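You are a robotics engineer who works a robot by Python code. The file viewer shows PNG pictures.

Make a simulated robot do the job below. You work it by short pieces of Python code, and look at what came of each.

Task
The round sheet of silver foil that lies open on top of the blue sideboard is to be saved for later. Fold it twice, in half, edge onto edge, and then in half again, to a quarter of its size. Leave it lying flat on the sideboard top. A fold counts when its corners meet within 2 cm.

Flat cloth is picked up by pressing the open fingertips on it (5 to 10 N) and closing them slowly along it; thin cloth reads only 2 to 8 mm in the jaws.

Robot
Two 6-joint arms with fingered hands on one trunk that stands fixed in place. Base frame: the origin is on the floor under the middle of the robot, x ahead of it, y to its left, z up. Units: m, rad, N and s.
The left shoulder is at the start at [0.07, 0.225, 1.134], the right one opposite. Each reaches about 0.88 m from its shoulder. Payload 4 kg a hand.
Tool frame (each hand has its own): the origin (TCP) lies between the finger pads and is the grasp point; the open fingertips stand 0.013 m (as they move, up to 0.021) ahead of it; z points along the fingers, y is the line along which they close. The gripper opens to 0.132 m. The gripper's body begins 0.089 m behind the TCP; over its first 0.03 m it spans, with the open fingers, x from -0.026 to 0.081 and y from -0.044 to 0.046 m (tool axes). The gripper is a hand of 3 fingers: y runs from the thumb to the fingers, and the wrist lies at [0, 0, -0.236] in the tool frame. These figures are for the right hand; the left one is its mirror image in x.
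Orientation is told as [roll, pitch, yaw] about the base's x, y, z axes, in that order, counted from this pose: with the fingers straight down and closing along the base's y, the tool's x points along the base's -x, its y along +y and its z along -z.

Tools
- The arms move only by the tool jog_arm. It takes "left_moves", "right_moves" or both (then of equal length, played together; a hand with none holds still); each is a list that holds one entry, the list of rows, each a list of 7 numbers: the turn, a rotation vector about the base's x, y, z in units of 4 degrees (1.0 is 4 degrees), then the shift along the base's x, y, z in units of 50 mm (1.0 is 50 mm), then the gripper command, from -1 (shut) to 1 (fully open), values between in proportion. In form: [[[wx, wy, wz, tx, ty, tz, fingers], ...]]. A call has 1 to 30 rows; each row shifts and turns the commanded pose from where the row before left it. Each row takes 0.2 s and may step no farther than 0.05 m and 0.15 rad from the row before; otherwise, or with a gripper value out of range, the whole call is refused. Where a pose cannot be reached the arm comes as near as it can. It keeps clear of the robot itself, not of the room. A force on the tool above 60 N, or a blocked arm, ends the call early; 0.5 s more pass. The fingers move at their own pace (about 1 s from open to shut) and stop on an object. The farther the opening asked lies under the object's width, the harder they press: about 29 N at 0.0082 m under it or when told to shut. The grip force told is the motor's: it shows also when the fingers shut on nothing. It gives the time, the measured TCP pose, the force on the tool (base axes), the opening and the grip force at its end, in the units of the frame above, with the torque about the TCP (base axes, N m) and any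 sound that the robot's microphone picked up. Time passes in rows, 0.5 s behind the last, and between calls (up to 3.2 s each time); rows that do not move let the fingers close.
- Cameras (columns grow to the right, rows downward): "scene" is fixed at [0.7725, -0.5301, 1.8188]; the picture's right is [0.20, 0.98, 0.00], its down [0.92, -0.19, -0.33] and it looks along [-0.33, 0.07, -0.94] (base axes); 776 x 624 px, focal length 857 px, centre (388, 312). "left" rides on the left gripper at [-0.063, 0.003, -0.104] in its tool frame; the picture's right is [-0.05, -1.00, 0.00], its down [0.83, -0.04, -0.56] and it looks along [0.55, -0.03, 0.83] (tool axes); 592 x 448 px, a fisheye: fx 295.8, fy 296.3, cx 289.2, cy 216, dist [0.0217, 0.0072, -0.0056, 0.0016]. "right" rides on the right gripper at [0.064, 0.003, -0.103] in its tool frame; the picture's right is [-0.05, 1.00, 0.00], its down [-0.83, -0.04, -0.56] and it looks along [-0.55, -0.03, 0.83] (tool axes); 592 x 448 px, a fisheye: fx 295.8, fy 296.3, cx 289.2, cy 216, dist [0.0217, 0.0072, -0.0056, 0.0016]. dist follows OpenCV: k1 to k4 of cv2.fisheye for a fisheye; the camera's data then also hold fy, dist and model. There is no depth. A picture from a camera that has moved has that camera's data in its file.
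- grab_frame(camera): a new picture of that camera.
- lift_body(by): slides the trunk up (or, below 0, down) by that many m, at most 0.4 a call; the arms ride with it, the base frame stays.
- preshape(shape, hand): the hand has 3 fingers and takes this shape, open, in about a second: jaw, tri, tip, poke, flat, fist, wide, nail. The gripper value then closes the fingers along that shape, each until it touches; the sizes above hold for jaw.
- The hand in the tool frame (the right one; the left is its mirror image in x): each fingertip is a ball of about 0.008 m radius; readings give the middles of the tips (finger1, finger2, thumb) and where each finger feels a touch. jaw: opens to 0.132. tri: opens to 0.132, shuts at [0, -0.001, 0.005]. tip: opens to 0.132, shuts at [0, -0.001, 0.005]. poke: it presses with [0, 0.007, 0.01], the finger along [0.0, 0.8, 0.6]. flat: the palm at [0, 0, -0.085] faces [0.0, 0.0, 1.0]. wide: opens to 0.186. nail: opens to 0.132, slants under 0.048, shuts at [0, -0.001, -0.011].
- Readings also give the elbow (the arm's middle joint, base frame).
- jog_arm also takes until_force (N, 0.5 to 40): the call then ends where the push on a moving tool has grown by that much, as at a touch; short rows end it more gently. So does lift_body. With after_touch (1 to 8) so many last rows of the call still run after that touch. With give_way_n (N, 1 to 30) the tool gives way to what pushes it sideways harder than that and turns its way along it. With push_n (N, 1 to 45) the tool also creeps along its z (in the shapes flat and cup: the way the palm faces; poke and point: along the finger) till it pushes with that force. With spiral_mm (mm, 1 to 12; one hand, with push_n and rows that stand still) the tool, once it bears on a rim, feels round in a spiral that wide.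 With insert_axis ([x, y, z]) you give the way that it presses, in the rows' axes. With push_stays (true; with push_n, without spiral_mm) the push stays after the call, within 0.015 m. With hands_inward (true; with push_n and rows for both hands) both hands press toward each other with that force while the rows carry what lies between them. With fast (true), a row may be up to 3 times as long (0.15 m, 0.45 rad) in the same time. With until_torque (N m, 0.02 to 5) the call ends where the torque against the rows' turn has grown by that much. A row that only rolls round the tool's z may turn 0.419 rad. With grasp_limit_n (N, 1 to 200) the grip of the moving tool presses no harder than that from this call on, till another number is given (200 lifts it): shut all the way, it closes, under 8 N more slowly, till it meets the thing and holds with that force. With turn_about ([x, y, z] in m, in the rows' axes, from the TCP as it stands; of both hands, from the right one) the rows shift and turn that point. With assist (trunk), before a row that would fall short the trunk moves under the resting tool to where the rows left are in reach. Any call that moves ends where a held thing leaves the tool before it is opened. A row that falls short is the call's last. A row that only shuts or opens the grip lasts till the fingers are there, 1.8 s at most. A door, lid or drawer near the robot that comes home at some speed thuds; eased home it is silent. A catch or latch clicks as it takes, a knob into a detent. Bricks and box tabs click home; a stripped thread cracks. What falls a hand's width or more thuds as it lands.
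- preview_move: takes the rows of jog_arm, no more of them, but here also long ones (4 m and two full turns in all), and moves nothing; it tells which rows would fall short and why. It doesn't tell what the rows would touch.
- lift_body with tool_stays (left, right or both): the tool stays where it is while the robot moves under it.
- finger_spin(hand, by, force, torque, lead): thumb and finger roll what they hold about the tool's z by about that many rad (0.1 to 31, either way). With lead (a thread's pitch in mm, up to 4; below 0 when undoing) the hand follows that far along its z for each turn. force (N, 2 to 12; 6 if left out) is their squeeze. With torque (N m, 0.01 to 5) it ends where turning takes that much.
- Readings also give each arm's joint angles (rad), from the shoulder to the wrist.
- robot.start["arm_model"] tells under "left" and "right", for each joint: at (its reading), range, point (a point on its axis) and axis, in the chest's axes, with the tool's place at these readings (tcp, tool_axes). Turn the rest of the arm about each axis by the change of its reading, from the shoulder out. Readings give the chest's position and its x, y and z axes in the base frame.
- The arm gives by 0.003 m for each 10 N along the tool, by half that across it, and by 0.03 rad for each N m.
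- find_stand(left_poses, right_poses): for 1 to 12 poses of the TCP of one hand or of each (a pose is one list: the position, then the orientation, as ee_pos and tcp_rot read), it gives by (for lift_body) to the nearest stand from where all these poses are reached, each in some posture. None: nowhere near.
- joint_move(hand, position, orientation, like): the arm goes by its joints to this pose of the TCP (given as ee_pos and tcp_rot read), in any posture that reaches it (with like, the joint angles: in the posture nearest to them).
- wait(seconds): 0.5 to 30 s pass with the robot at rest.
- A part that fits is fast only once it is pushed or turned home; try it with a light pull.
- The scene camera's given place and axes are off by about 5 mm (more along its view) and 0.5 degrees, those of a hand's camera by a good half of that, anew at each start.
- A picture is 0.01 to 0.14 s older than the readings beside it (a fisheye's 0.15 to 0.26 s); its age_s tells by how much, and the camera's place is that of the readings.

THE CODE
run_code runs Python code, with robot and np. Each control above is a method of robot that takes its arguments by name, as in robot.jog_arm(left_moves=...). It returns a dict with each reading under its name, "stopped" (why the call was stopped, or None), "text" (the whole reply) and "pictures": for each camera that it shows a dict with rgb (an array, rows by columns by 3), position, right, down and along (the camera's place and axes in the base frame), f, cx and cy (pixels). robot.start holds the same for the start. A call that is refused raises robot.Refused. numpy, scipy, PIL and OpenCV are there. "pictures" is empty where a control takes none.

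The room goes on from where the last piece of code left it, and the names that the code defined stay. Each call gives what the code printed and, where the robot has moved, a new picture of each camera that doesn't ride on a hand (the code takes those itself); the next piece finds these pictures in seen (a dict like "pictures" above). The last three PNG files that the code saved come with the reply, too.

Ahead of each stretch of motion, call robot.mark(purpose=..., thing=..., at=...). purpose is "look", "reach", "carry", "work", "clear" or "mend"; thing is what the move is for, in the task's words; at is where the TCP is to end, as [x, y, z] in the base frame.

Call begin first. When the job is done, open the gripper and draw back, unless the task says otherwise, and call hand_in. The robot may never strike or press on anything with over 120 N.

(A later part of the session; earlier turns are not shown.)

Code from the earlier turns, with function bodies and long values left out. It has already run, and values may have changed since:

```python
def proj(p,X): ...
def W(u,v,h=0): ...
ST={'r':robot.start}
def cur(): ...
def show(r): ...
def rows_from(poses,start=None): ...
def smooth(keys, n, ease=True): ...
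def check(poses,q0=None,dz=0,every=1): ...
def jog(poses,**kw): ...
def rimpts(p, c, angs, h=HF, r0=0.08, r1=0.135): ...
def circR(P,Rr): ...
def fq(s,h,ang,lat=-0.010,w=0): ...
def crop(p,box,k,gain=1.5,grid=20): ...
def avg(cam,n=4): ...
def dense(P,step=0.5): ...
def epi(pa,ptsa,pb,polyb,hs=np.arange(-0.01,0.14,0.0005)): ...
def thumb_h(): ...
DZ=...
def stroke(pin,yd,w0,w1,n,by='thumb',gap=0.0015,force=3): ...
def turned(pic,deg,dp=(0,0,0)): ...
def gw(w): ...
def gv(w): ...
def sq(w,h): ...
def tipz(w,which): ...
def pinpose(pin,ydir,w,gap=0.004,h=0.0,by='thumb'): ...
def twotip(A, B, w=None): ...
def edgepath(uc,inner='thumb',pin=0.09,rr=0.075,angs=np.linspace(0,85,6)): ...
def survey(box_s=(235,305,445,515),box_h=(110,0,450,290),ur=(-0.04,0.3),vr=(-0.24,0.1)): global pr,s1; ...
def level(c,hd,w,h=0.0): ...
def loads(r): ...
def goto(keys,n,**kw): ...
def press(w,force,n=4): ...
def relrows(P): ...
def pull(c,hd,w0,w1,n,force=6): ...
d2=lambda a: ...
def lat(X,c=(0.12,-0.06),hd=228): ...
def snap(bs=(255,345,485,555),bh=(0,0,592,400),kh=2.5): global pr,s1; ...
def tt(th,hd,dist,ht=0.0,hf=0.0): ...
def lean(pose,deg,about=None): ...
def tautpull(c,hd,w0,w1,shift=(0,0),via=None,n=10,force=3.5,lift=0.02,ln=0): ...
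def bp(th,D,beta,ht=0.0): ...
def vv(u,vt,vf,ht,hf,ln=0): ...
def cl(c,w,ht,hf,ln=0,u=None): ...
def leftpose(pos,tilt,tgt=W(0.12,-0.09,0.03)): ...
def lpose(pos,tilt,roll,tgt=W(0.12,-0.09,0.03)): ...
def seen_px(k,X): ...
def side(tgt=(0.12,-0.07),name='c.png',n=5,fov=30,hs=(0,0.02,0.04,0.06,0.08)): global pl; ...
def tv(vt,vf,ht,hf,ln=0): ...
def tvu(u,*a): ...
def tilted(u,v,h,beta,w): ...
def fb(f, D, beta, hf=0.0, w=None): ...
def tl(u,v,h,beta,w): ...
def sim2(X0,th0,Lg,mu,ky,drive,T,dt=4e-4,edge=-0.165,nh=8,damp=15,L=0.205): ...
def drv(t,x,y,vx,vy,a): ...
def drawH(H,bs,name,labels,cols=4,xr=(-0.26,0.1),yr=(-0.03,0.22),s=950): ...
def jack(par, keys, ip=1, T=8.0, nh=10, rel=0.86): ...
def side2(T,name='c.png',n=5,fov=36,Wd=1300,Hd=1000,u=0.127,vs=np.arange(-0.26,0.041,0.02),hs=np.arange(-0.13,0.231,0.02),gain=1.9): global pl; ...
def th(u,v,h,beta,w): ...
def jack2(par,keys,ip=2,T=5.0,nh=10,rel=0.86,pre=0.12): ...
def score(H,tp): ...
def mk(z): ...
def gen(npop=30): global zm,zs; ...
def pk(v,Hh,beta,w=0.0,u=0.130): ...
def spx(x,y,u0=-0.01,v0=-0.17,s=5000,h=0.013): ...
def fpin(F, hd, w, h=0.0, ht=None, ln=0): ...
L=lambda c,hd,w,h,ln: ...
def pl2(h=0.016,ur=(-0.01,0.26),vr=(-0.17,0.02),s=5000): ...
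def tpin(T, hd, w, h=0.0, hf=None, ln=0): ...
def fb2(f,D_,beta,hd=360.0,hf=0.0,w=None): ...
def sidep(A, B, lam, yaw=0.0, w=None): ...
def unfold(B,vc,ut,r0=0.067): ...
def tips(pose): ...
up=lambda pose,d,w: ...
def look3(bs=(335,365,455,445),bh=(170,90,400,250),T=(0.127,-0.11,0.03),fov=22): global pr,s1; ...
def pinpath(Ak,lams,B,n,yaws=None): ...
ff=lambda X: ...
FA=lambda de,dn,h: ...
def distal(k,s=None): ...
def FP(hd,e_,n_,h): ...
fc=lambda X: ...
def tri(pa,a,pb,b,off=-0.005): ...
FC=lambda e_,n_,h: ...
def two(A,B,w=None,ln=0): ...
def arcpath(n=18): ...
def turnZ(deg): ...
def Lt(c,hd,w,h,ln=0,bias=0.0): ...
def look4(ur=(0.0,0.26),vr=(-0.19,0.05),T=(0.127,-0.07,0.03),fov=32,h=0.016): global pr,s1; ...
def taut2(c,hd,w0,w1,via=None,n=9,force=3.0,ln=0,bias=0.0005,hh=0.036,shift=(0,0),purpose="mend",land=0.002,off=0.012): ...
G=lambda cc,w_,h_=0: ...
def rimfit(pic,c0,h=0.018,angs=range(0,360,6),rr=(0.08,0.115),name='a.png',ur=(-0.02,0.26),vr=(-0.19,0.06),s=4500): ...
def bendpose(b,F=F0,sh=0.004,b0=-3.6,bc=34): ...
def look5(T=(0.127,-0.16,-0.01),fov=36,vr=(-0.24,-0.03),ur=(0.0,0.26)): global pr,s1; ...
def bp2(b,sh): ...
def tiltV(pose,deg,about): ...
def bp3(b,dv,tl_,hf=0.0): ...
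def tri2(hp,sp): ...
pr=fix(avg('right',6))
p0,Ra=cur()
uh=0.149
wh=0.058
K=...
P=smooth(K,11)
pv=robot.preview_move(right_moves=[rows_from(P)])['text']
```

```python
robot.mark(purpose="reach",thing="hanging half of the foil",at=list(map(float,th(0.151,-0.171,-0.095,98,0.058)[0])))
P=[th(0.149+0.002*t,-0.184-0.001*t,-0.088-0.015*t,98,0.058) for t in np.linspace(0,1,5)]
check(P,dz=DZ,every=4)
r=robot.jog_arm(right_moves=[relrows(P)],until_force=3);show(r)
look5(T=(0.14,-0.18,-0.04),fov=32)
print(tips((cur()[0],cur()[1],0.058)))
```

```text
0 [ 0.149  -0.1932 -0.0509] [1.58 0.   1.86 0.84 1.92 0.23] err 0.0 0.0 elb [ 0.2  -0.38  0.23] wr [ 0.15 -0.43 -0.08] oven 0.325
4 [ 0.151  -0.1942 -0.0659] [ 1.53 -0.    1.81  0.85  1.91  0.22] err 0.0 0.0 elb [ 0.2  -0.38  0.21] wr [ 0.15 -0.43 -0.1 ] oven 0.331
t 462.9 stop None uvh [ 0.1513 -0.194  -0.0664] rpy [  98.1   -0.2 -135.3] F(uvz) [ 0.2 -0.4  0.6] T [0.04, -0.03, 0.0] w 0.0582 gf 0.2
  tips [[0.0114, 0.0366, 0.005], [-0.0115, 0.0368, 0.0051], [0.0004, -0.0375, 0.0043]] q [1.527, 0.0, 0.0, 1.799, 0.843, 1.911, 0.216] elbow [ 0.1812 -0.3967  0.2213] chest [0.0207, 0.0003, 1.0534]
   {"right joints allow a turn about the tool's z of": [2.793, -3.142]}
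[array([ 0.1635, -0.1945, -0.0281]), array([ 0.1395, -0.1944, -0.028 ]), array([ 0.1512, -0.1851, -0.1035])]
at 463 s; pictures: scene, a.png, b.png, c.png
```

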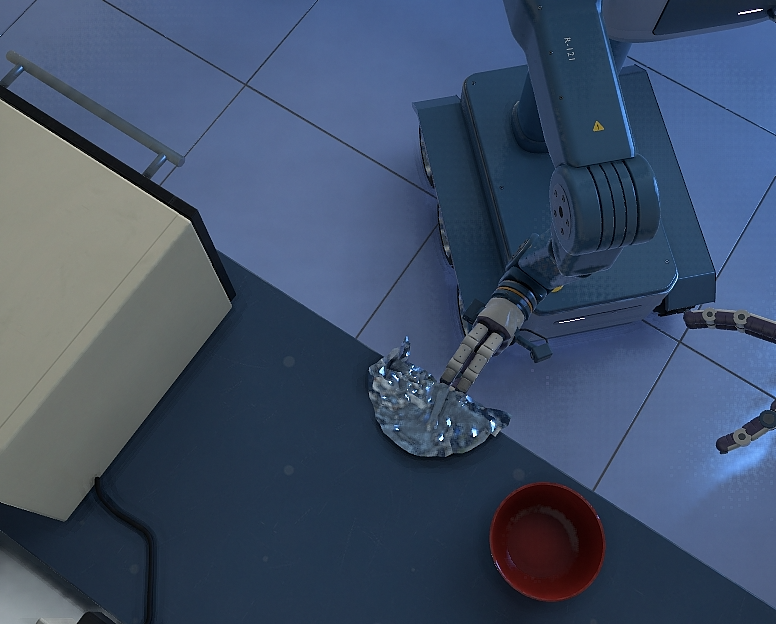

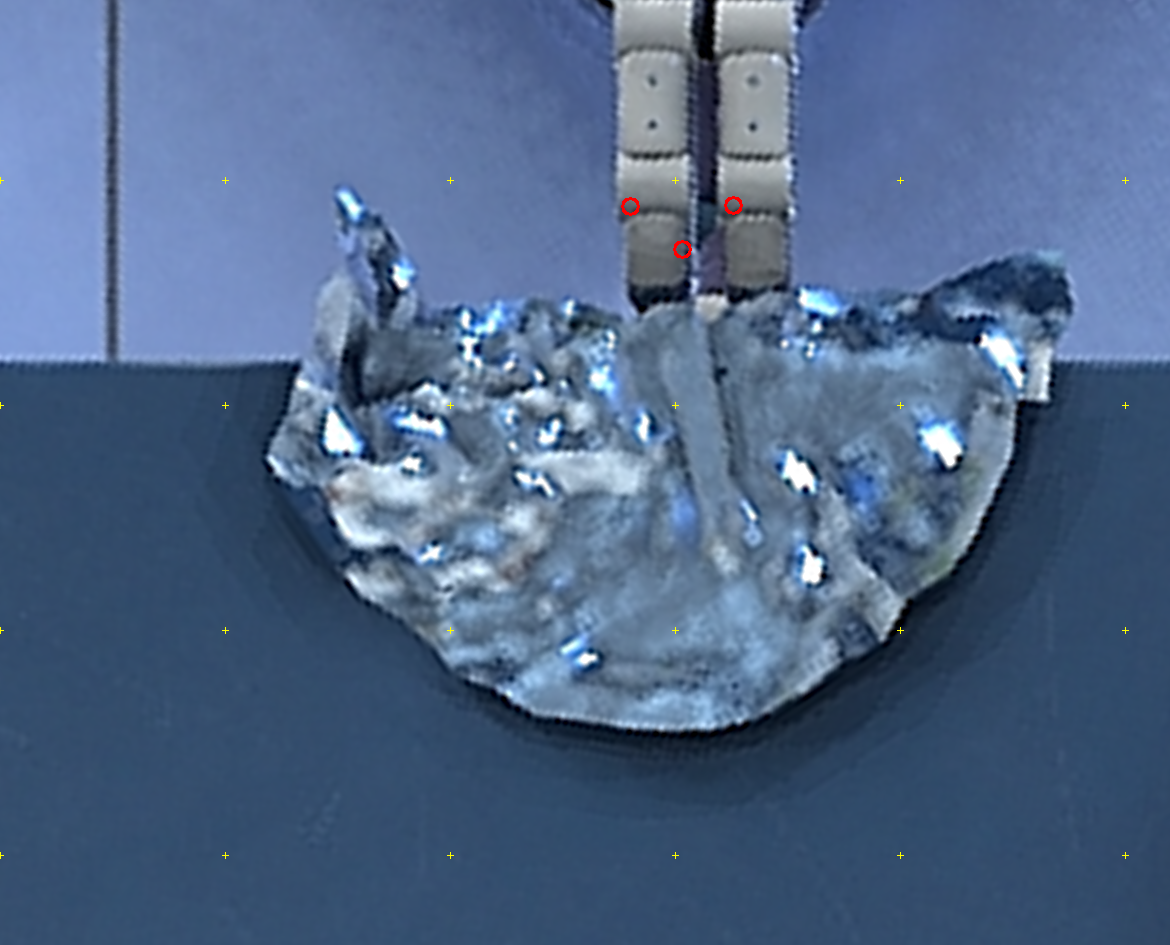

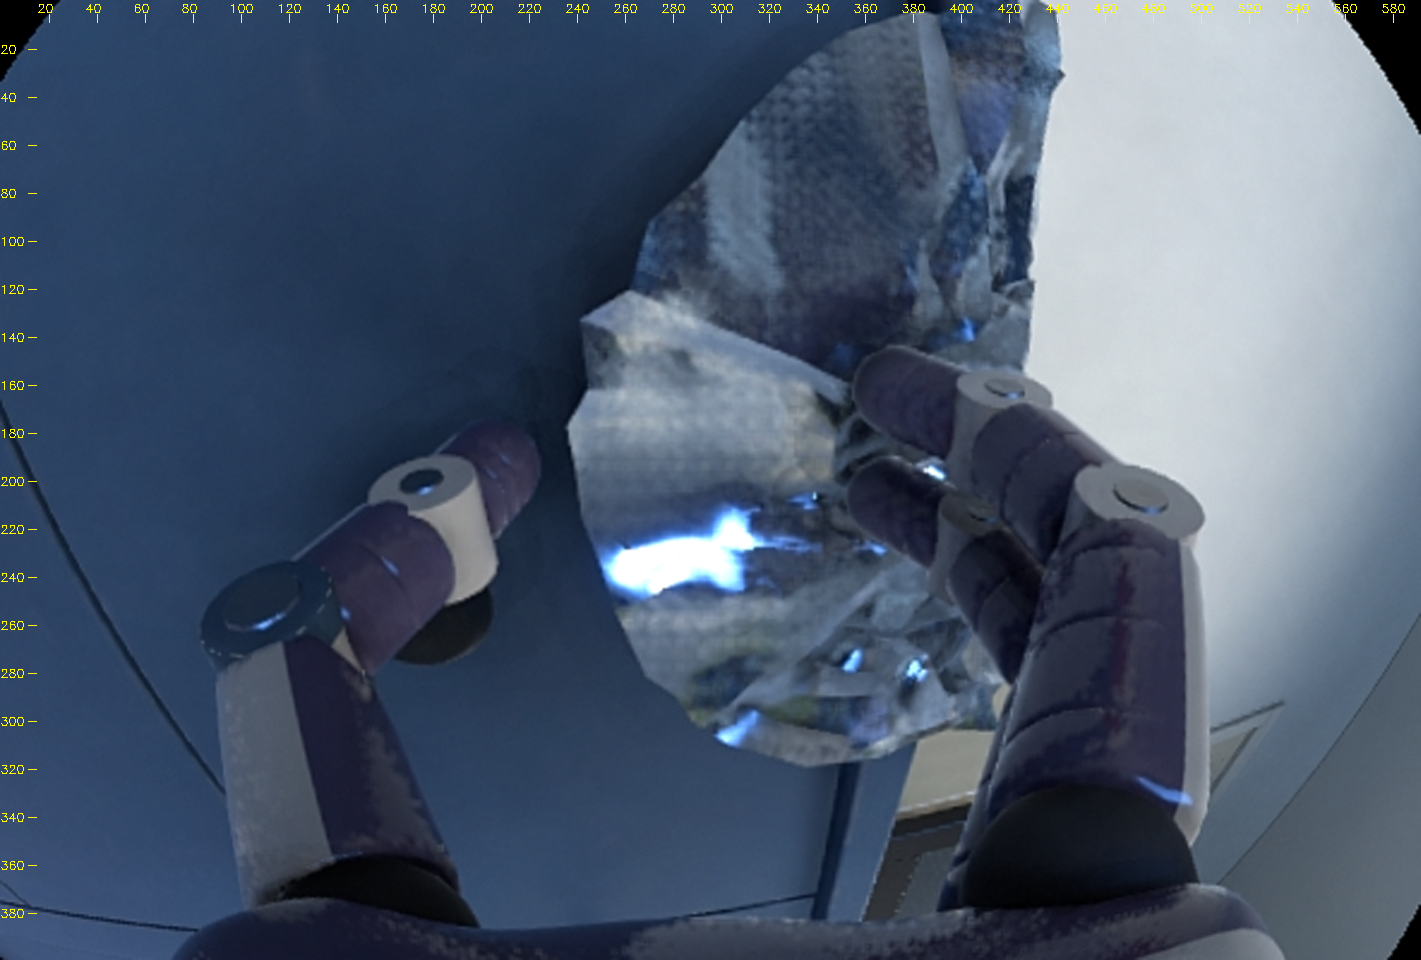

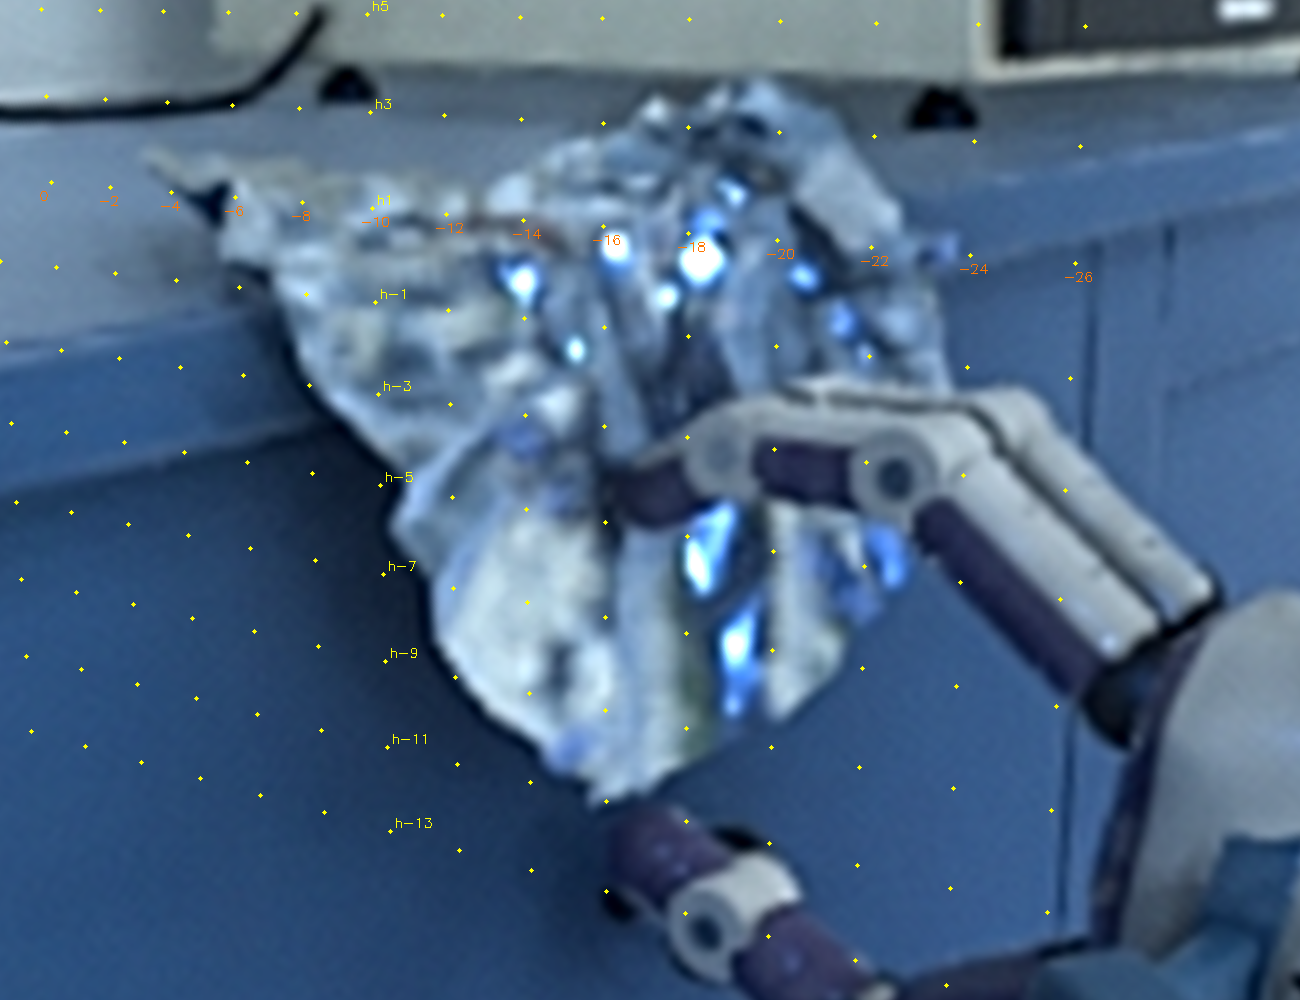

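```python
for hp,sp in [((242,133),(590,802)),((236,178),(650,794)),((243,162),(625,797)),((241,212),(690,768)),((268,281),(780,718)),((261,121),(548,757)),((206,193),(655,848))]:
    print(hp,sp,tri2(hp,sp))
print(proj(pr,np.array([W(0.1512,-0.1851,-0.1035)])))
```

```text
(242, 133) (590, 802) (array([ 0.1815, -0.1953, -0.0858]), array([ 0.1812, -0.1954, -0.0853]))
(236, 178) (650, 794) (array([ 0.1649, -0.1964, -0.09  ]), array([ 0.1641, -0.1966, -0.0888]))
(243, 162) (625, 797) (array([ 0.1708, -0.1961, -0.0867]), array([ 0.1712, -0.1959, -0.0873]))
(241, 212) (690, 768) (array([ 0.1484, -0.1942, -0.0903]), array([ 0.1477, -0.1945, -0.0891]))
(268, 281) (780, 718) (array([ 0.114 , -0.2008, -0.083 ]), array([ 0.1181, -0.1966, -0.087 ]))
(261, 121) (548, 757) (array([ 0.1829, -0.1871, -0.0786]), array([ 0.1826, -0.1872, -0.078 ]))
(206, 193) (655, 848) (array([ 0.1588, -0.1937, -0.1029]), array([ 0.1583, -0.1937, -0.102 ]))
[[209.93332579 198.98034828]]
at 463 s; pictures: none, as the robot has not moved
```

```python
uh=0.151
keys=[(-0.185,-0.1035,0.058),(-0.184,-0.104,0.066),(-0.182,-0.104,0.074),(-0.179,-0.104,0.082),(-0.175,-0.103,0.088),(-0.172,-0.101,0.088),(-0.171,-0.097,0.088),(-0.171,-0.092,0.088),(-0.172,-0.088,0.088)]
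P=[th(uh,v,h,98,w) for v,h,w in keys]
check(P,dz=DZ,every=4)
for p in P[::2]: print(tips(p))
r=robot.jog_arm(right_moves=[relrows(P)],until_force=3);show(r);ST['w']=0.088
look5(T=(0.14,-0.18,-0.04),fov=32)
print(tips((cur()[0],cur()[1],0.088)))
```

```text
0 [ 0.151  -0.1942 -0.0664] [ 1.53 -0.    1.8   0.85  1.91  0.22] err 0.0 0.0 elb [ 0.2  -0.38  0.21] wr [ 0.15 -0.43 -0.1 ] oven 0.331
4 [ 0.151  -0.1863 -0.0511] [1.58 0.02 1.84 0.82 1.91 0.21] err 0.0 0.0 elb [ 0.19 -0.38  0.23] wr [ 0.15 -0.42 -0.08] oven 0.324
8 [ 0.151  -0.1833 -0.0361] [1.63 0.03 1.89 0.81 1.91 0.2 ] err 0.0 0.0 elb [ 0.19 -0.37  0.24] wr [ 0.15 -0.42 -0.07] oven 0.32
[array([ 0.163 , -0.1946, -0.0281]), array([ 0.139 , -0.1946, -0.0281]), array([ 0.151 , -0.1854, -0.1036])]
[array([ 0.163 , -0.1938, -0.0128]), array([ 0.139 , -0.1938, -0.0128]), array([ 0.151 , -0.1824, -0.1041])]
[array([ 0.163 , -0.1888,  0.0021]), array([ 0.139 , -0.1888,  0.0021]), array([ 0.151 , -0.1754, -0.1031])]
[array([ 0.163 , -0.1848,  0.0081]), array([ 0.139 , -0.1848,  0.0081]), array([ 0.151 , -0.1714, -0.0971])]
[array([ 0.163 , -0.1858,  0.0171]), array([ 0.139 , -0.1858,  0.0171]), array([ 0.151 , -0.1724, -0.0881])]
t 465.0 stop None uvh [ 0.1512 -0.1828 -0.0354] rpy [  98.1   -0.1 -135.3] F(uvz) [ 0.2 -0.2  1.3] T [0.0, -0.02, -0.03] w 0.0834 gf 0.1
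  tips [[0.0121, 0.0516, 0.0051], [-0.0123, 0.0518, 0.0055], [-0.0008, -0.0533, 0.004]] q [1.628, 0.031, 0.0, 1.883, 0.806, 1.906, 0.195] elbow [ 0.1797 -0.3895  0.2521] chest [0.0207, 0.0003, 1.0534]
   {"right joints allow a turn about the tool's z of": [2.793, -3.142]}
[array([ 0.1633, -0.1853,  0.0178]), array([ 0.1393, -0.1853,  0.0178]), array([ 0.1511, -0.1718, -0.0874])]
at 465 s; pictures: scene, a.png, b.png, c.png
```

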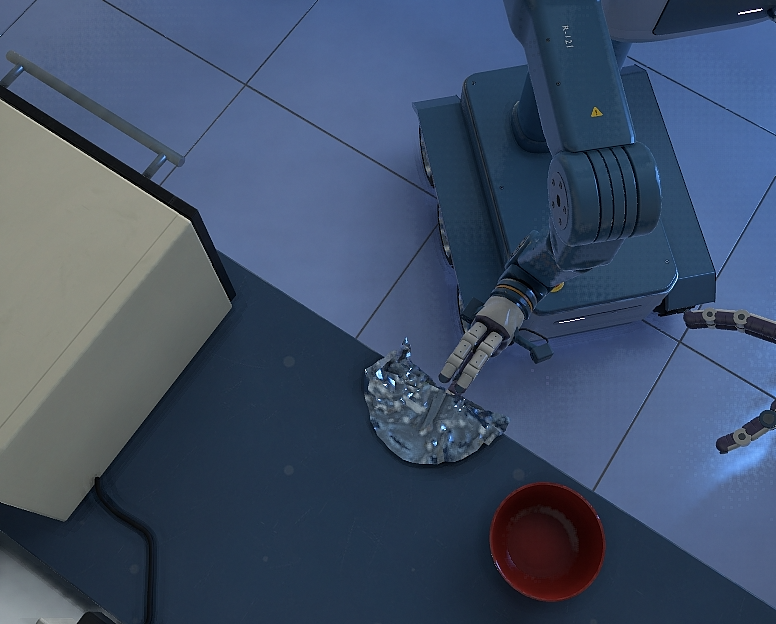

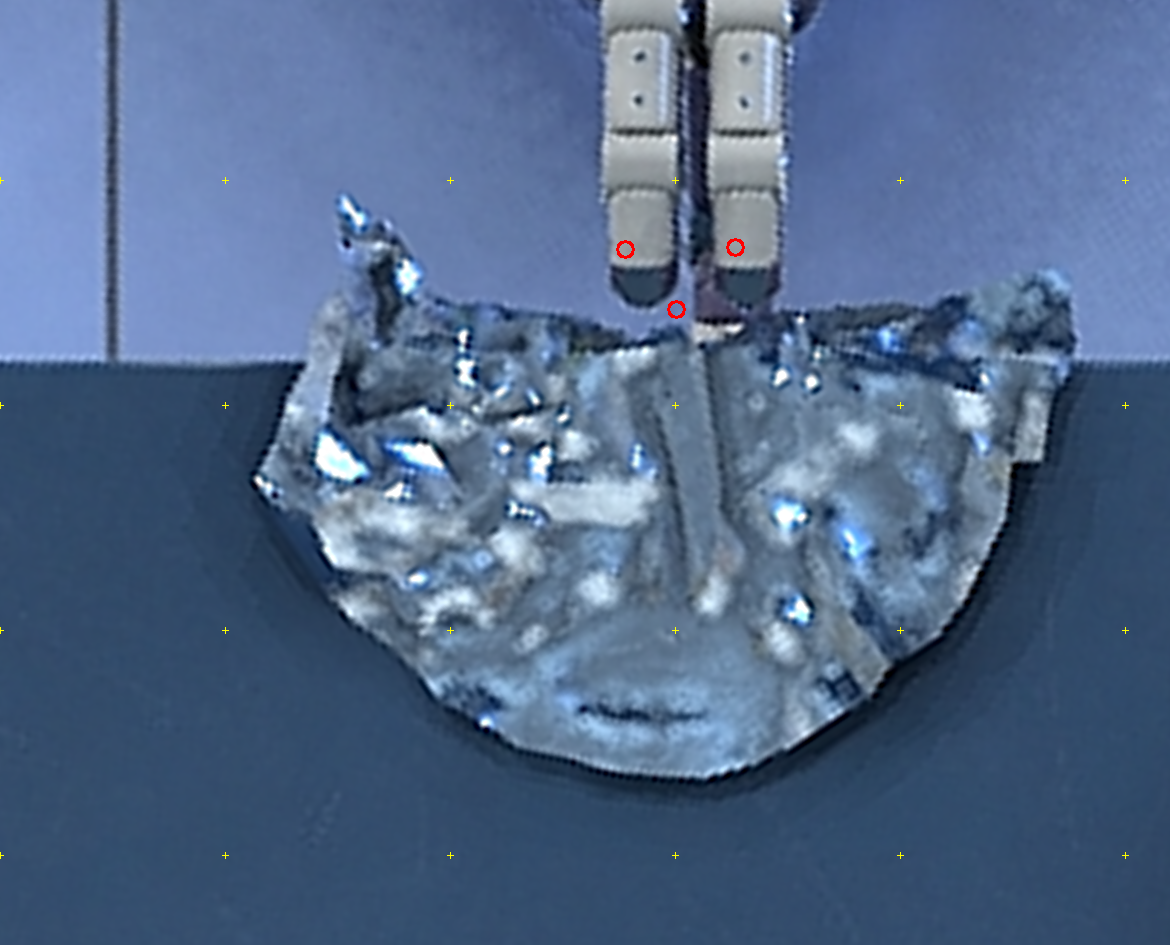

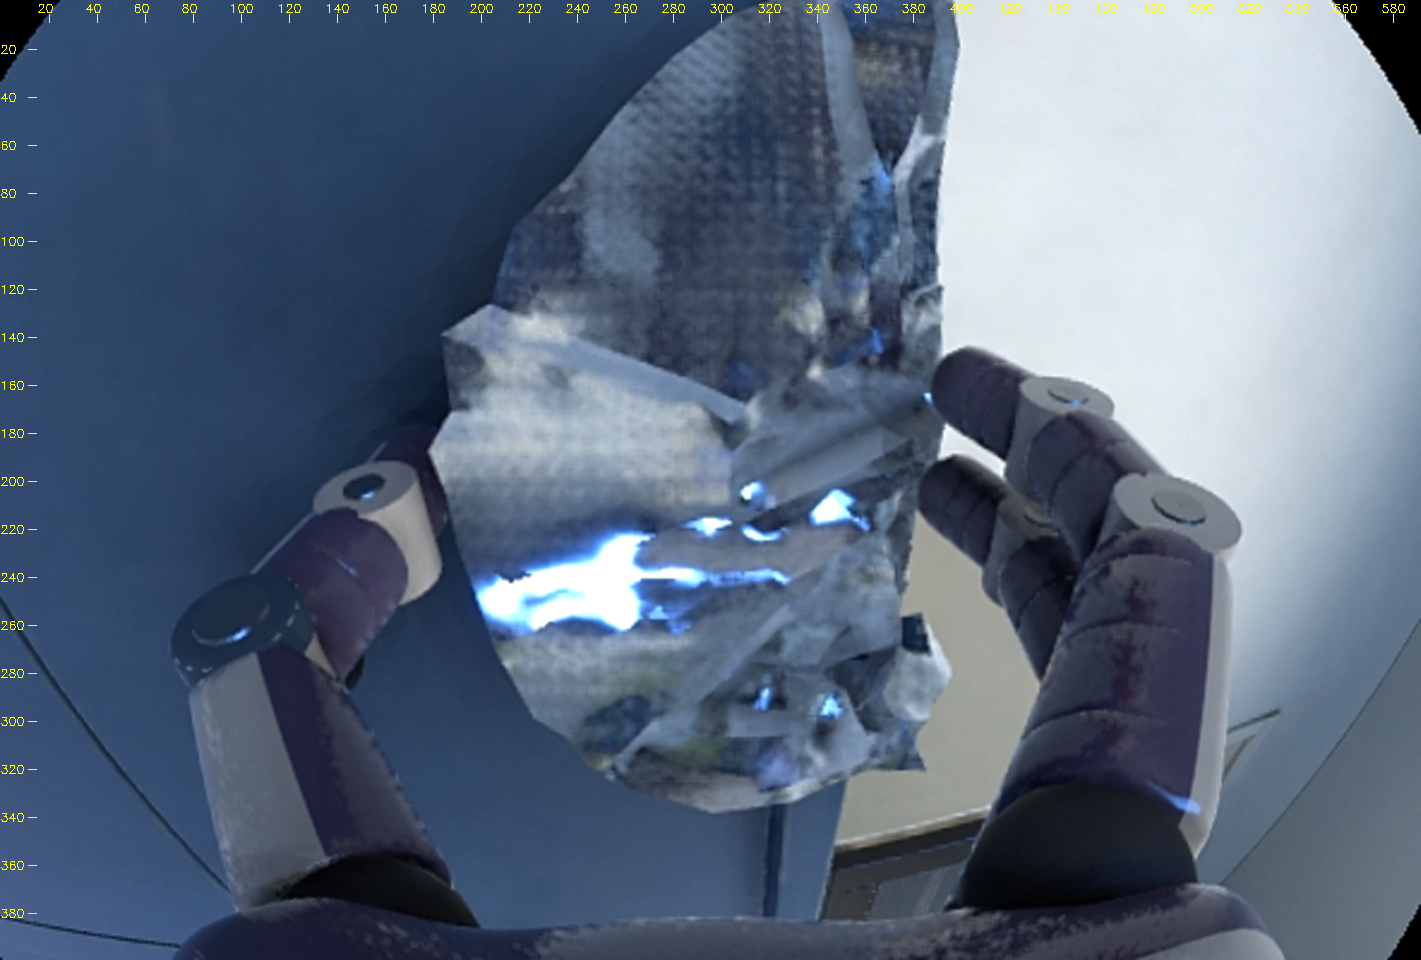

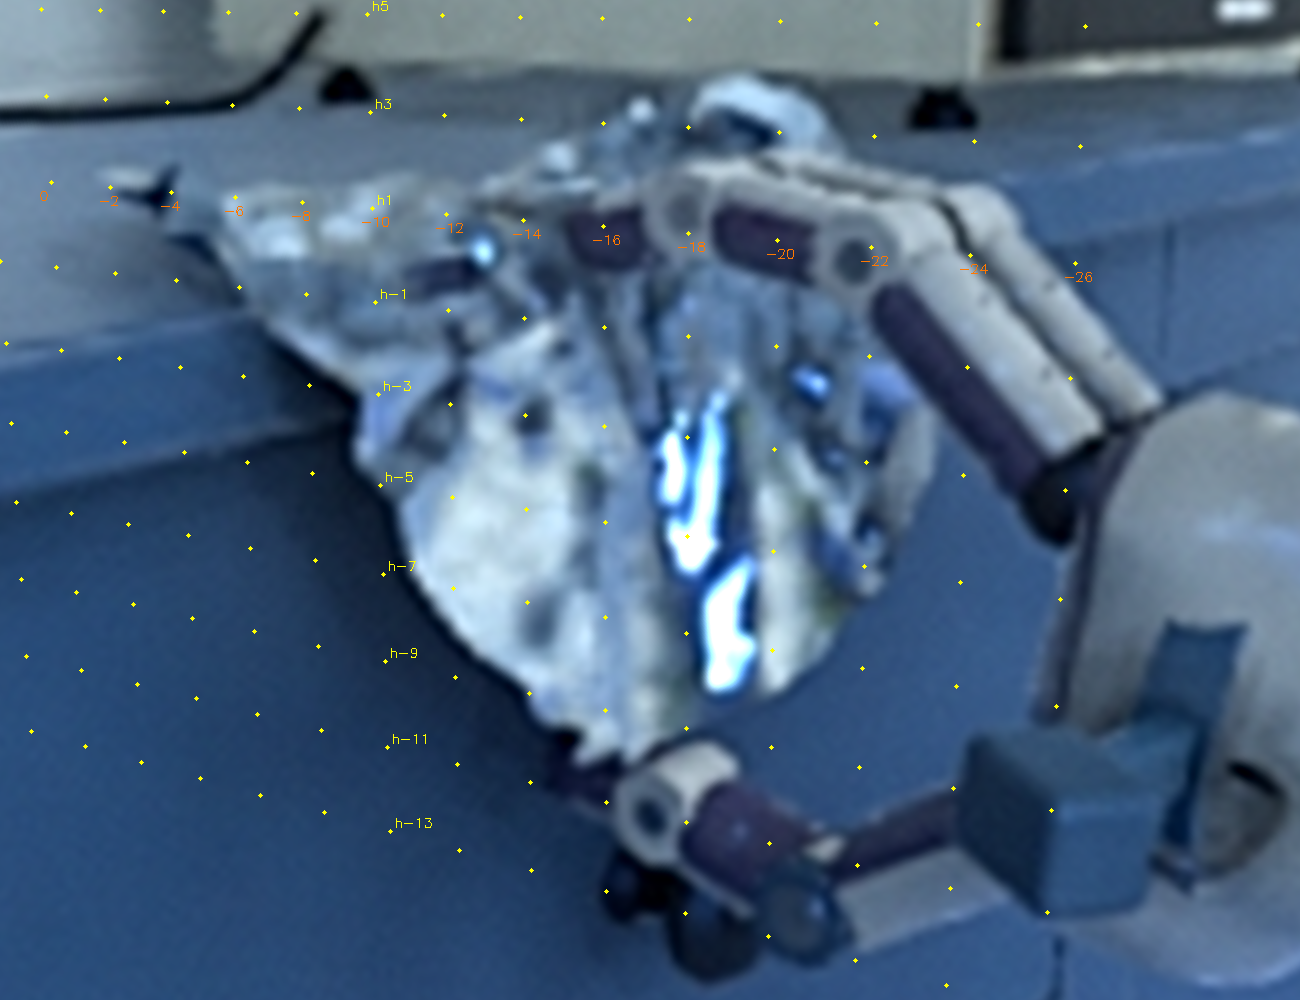

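```python
robot.mark(purpose="reach",thing="hanging half of the foil",at=list(map(float,th(0.151,-0.227,-0.02,95,0.016)[0])))
keys=[(-0.172,-0.088,98,0.088),(-0.175,-0.084,98,0.084),(-0.179,-0.080,98,0.080),(-0.184,-0.075,98,0.075),(-0.189,-0.070,97.5,0.070),(-0.195,-0.065,97,0.065),(-0.201,-0.059,96.5,0.060),(-0.207,-0.053,96,0.055),(-0.212,-0.047,95.5,0.050)]
P=[th(uh,v,h,b,w) for v,h,b,w in keys]
check(P,dz=DZ,every=4)
for p in P[::2]: print(tips(p))
r=robot.jog_arm(right_moves=[relrows(P)],until_force=4);show(r);ST['w']=0.050
look5(T=(0.14,-0.18,-0.02),fov=32)
print(tips((cur()[0],cur()[1],0.050)))
```

```text
0 [ 0.151  -0.1833 -0.0361] [1.63 0.03 1.89 0.81 1.91 0.2 ] err 0.0 0.0 elb [ 0.19 -0.37  0.24] wr [ 0.15 -0.42 -0.07] oven 0.32
4 [ 0.151  -0.1987 -0.0269] [ 1.65 -0.02  1.95  0.87  1.91  0.24] err 0.0 0.0 elb [ 0.2  -0.38  0.25] wr [ 0.15 -0.43 -0.06] oven 0.326
8 [ 0.151  -0.2192 -0.0135] [ 1.71 -0.1   2.05  0.95  1.88  0.3 ] err 0.0 0.0 elb [ 0.22 -0.4   0.27] wr [ 0.15 -0.45 -0.04] oven 0.335
[array([ 0.163 , -0.1858,  0.0171]), array([ 0.139 , -0.1858,  0.0171]), array([ 0.151 , -0.1724, -0.0881])]
[array([ 0.163 , -0.1916,  0.0172]), array([ 0.139 , -0.1916,  0.0172]), array([ 0.151 , -0.1794, -0.0801])]
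[array([ 0.163 , -0.1995,  0.0174]), array([ 0.139 , -0.1995,  0.0174]), array([ 0.151 , -0.1894, -0.0701])]
[array([ 0.163 , -0.2088,  0.0186]), array([ 0.139 , -0.2088,  0.0186]), array([ 0.151 , -0.2014, -0.059 ])]
[array([ 0.163 , -0.2175,  0.0208]), array([ 0.139 , -0.2175,  0.0208]), array([ 0.151 , -0.2124, -0.047 ])]
t 467.4 stop None uvh [ 0.1508 -0.2183 -0.0123] rpy [  95.4    0.2 -135.5] F(uvz) [0.5 0.4 0.6] T [-0.01, -0.03, 0.02] w 0.0493 gf 0.0
  tips [[0.0118, 0.0336, 0.005], [-0.0126, 0.0331, 0.0048], [0.0, -0.0333, 0.0041]] q [1.712, -0.091, 0.0, 2.054, 0.942, 1.88, 0.302] elbow [ 0.2039 -0.4188  0.282 ] chest [0.0207, 0.0003, 1.0534]
   {"right joints allow a turn about the tool's z of": [2.618, -3.142]}
[array([ 0.1627, -0.2165,  0.0221]), array([ 0.1387, -0.2165,  0.022 ]), array([ 0.1509, -0.2115, -0.0458])]
at 467 s; pictures: scene, a.png, b.png, c.png
```

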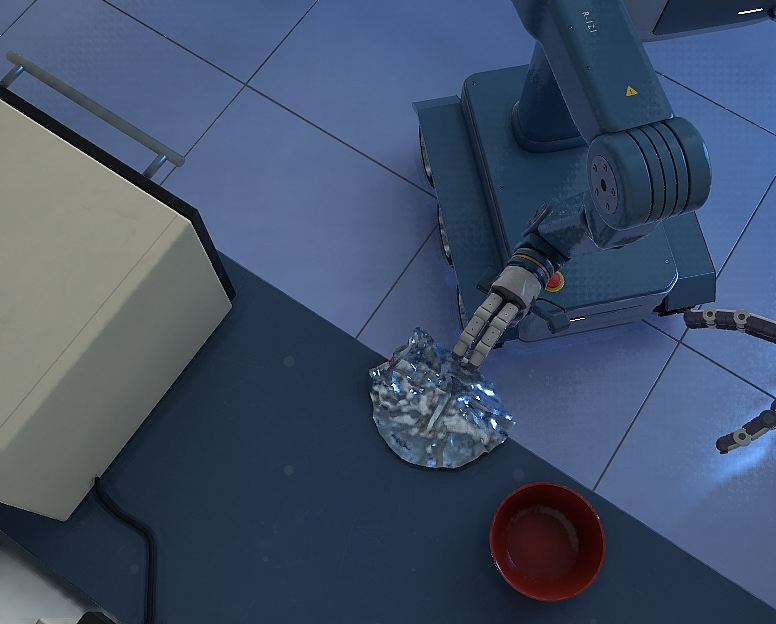

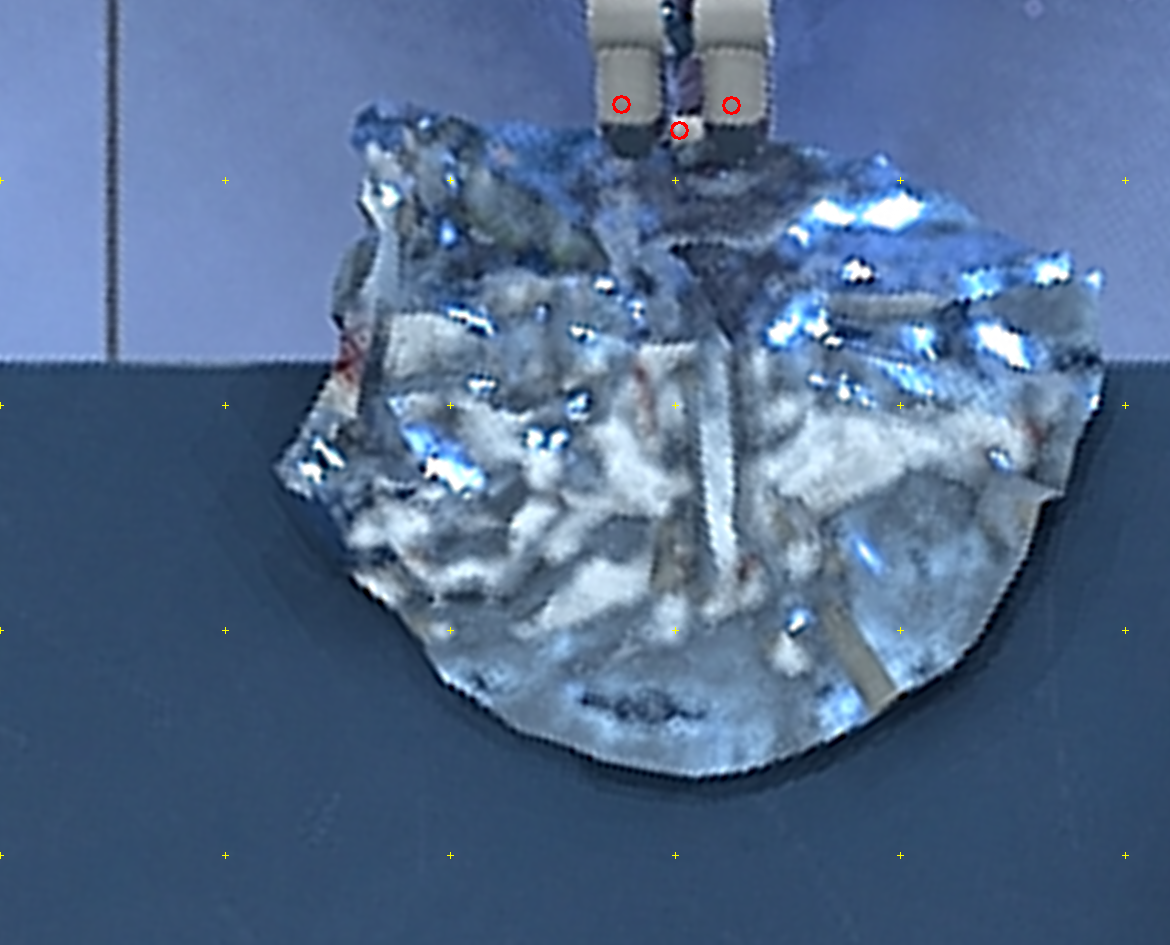

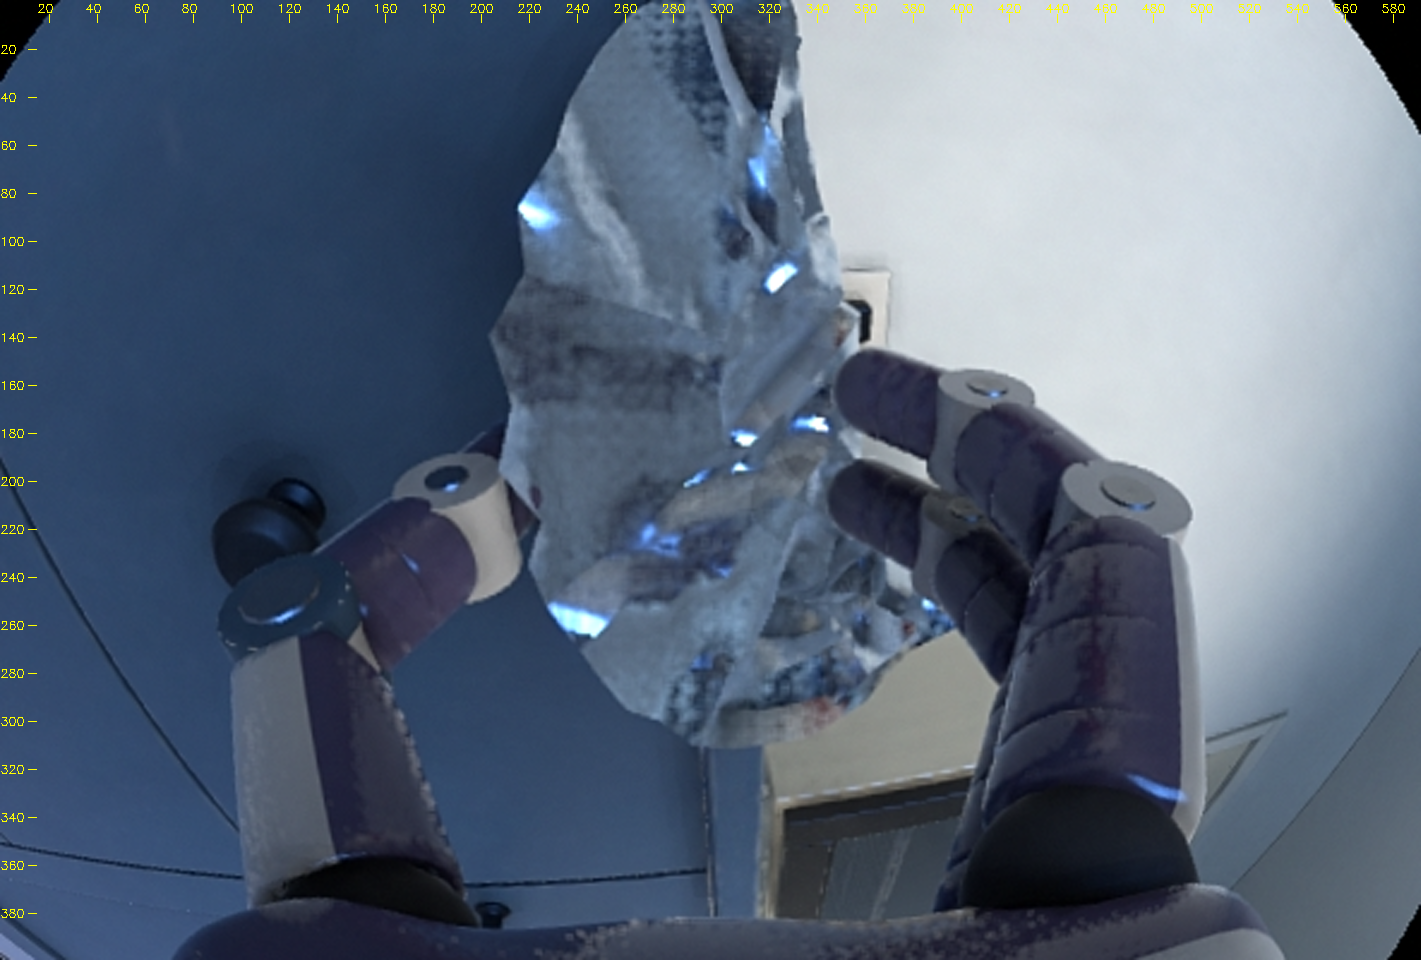

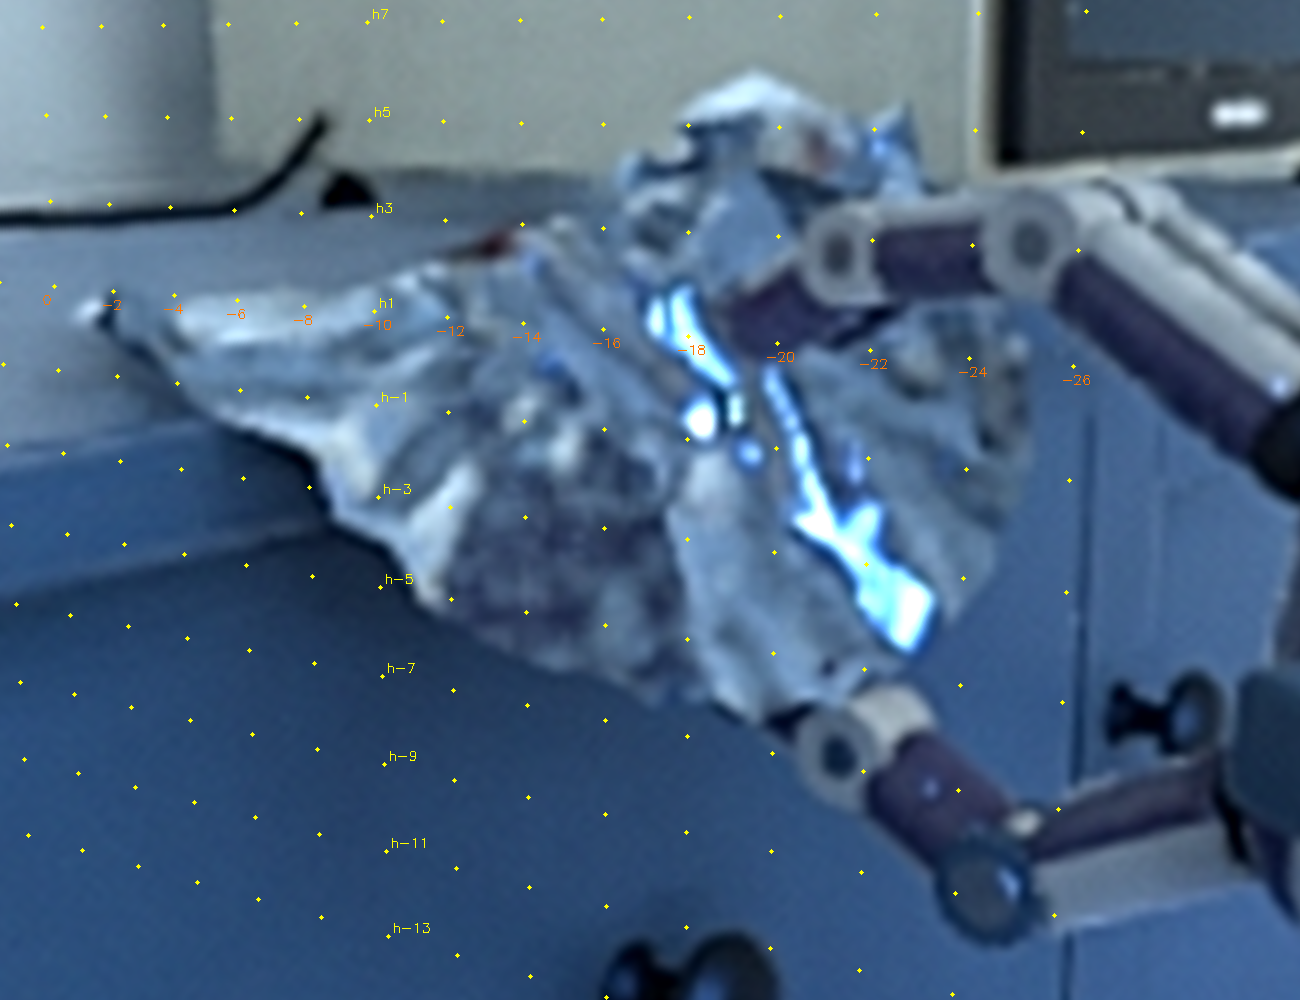

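```python
keys=[(-0.212,-0.047,95.5,0.050),(-0.216,-0.041,95,0.044),(-0.219,-0.035,95,0.037),(-0.222,-0.029,95,0.030),(-0.225,-0.023,95,0.023),(-0.227,-0.017,95,0.016)]
P=[th(uh,v,h,b,w) for v,h,b,w in keys]
check(P,dz=DZ,every=5)
r=robot.jog_arm(right_moves=[relrows(P)],grasp_limit_n=2);show(r);ST['w']=0.016
look5(T=(0.14,-0.18,0.0),fov=32,vr=(-0.27,-0.03))
print(tips((cur()[0],cur()[1],0.016)))
```

```text
0 [ 0.151  -0.2192 -0.0135] [ 1.71 -0.1   2.05  0.95  1.88  0.3 ] err 0.0 0.0 elb [ 0.22 -0.4   0.27] wr [ 0.15 -0.45 -0.04] oven 0.335
5 [ 0.151  -0.2325 -0.0004] [ 1.75 -0.16  2.12  1.01  1.86  0.34] err 0.0 0.0 elb [ 0.23 -0.42  0.28] wr [ 0.15 -0.47 -0.02] oven 0.342
t 468.9 stop None uvh [ 0.1509 -0.2324 -0.0004] rpy [  95.    -0.1 -135.3] F(uvz) [-0.2  0.8 -0.5] T [0.01, -0.01, -0.03] w 0.0275 gf 0.2
  tips [[0.0112, 0.0213, 0.005], [-0.0119, 0.0221, 0.0047], [-0.0002, -0.0227, 0.0043]] q [1.752, -0.155, 0.0, 2.119, 1.004, 1.857, 0.337] elbow [ 0.2161 -0.4364  0.2918] chest [0.0207, 0.0004, 1.0534]
   {"right joints allow a turn about the tool's z of": [2.618, -3.142]}
[array([ 0.1629, -0.2289,  0.017 ]), array([ 0.1389, -0.2289,  0.017 ]), array([ 0.1509, -0.2273, -0.017 ])]
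at 469 s; pictures: scene, a.png, b.png, c.png
```

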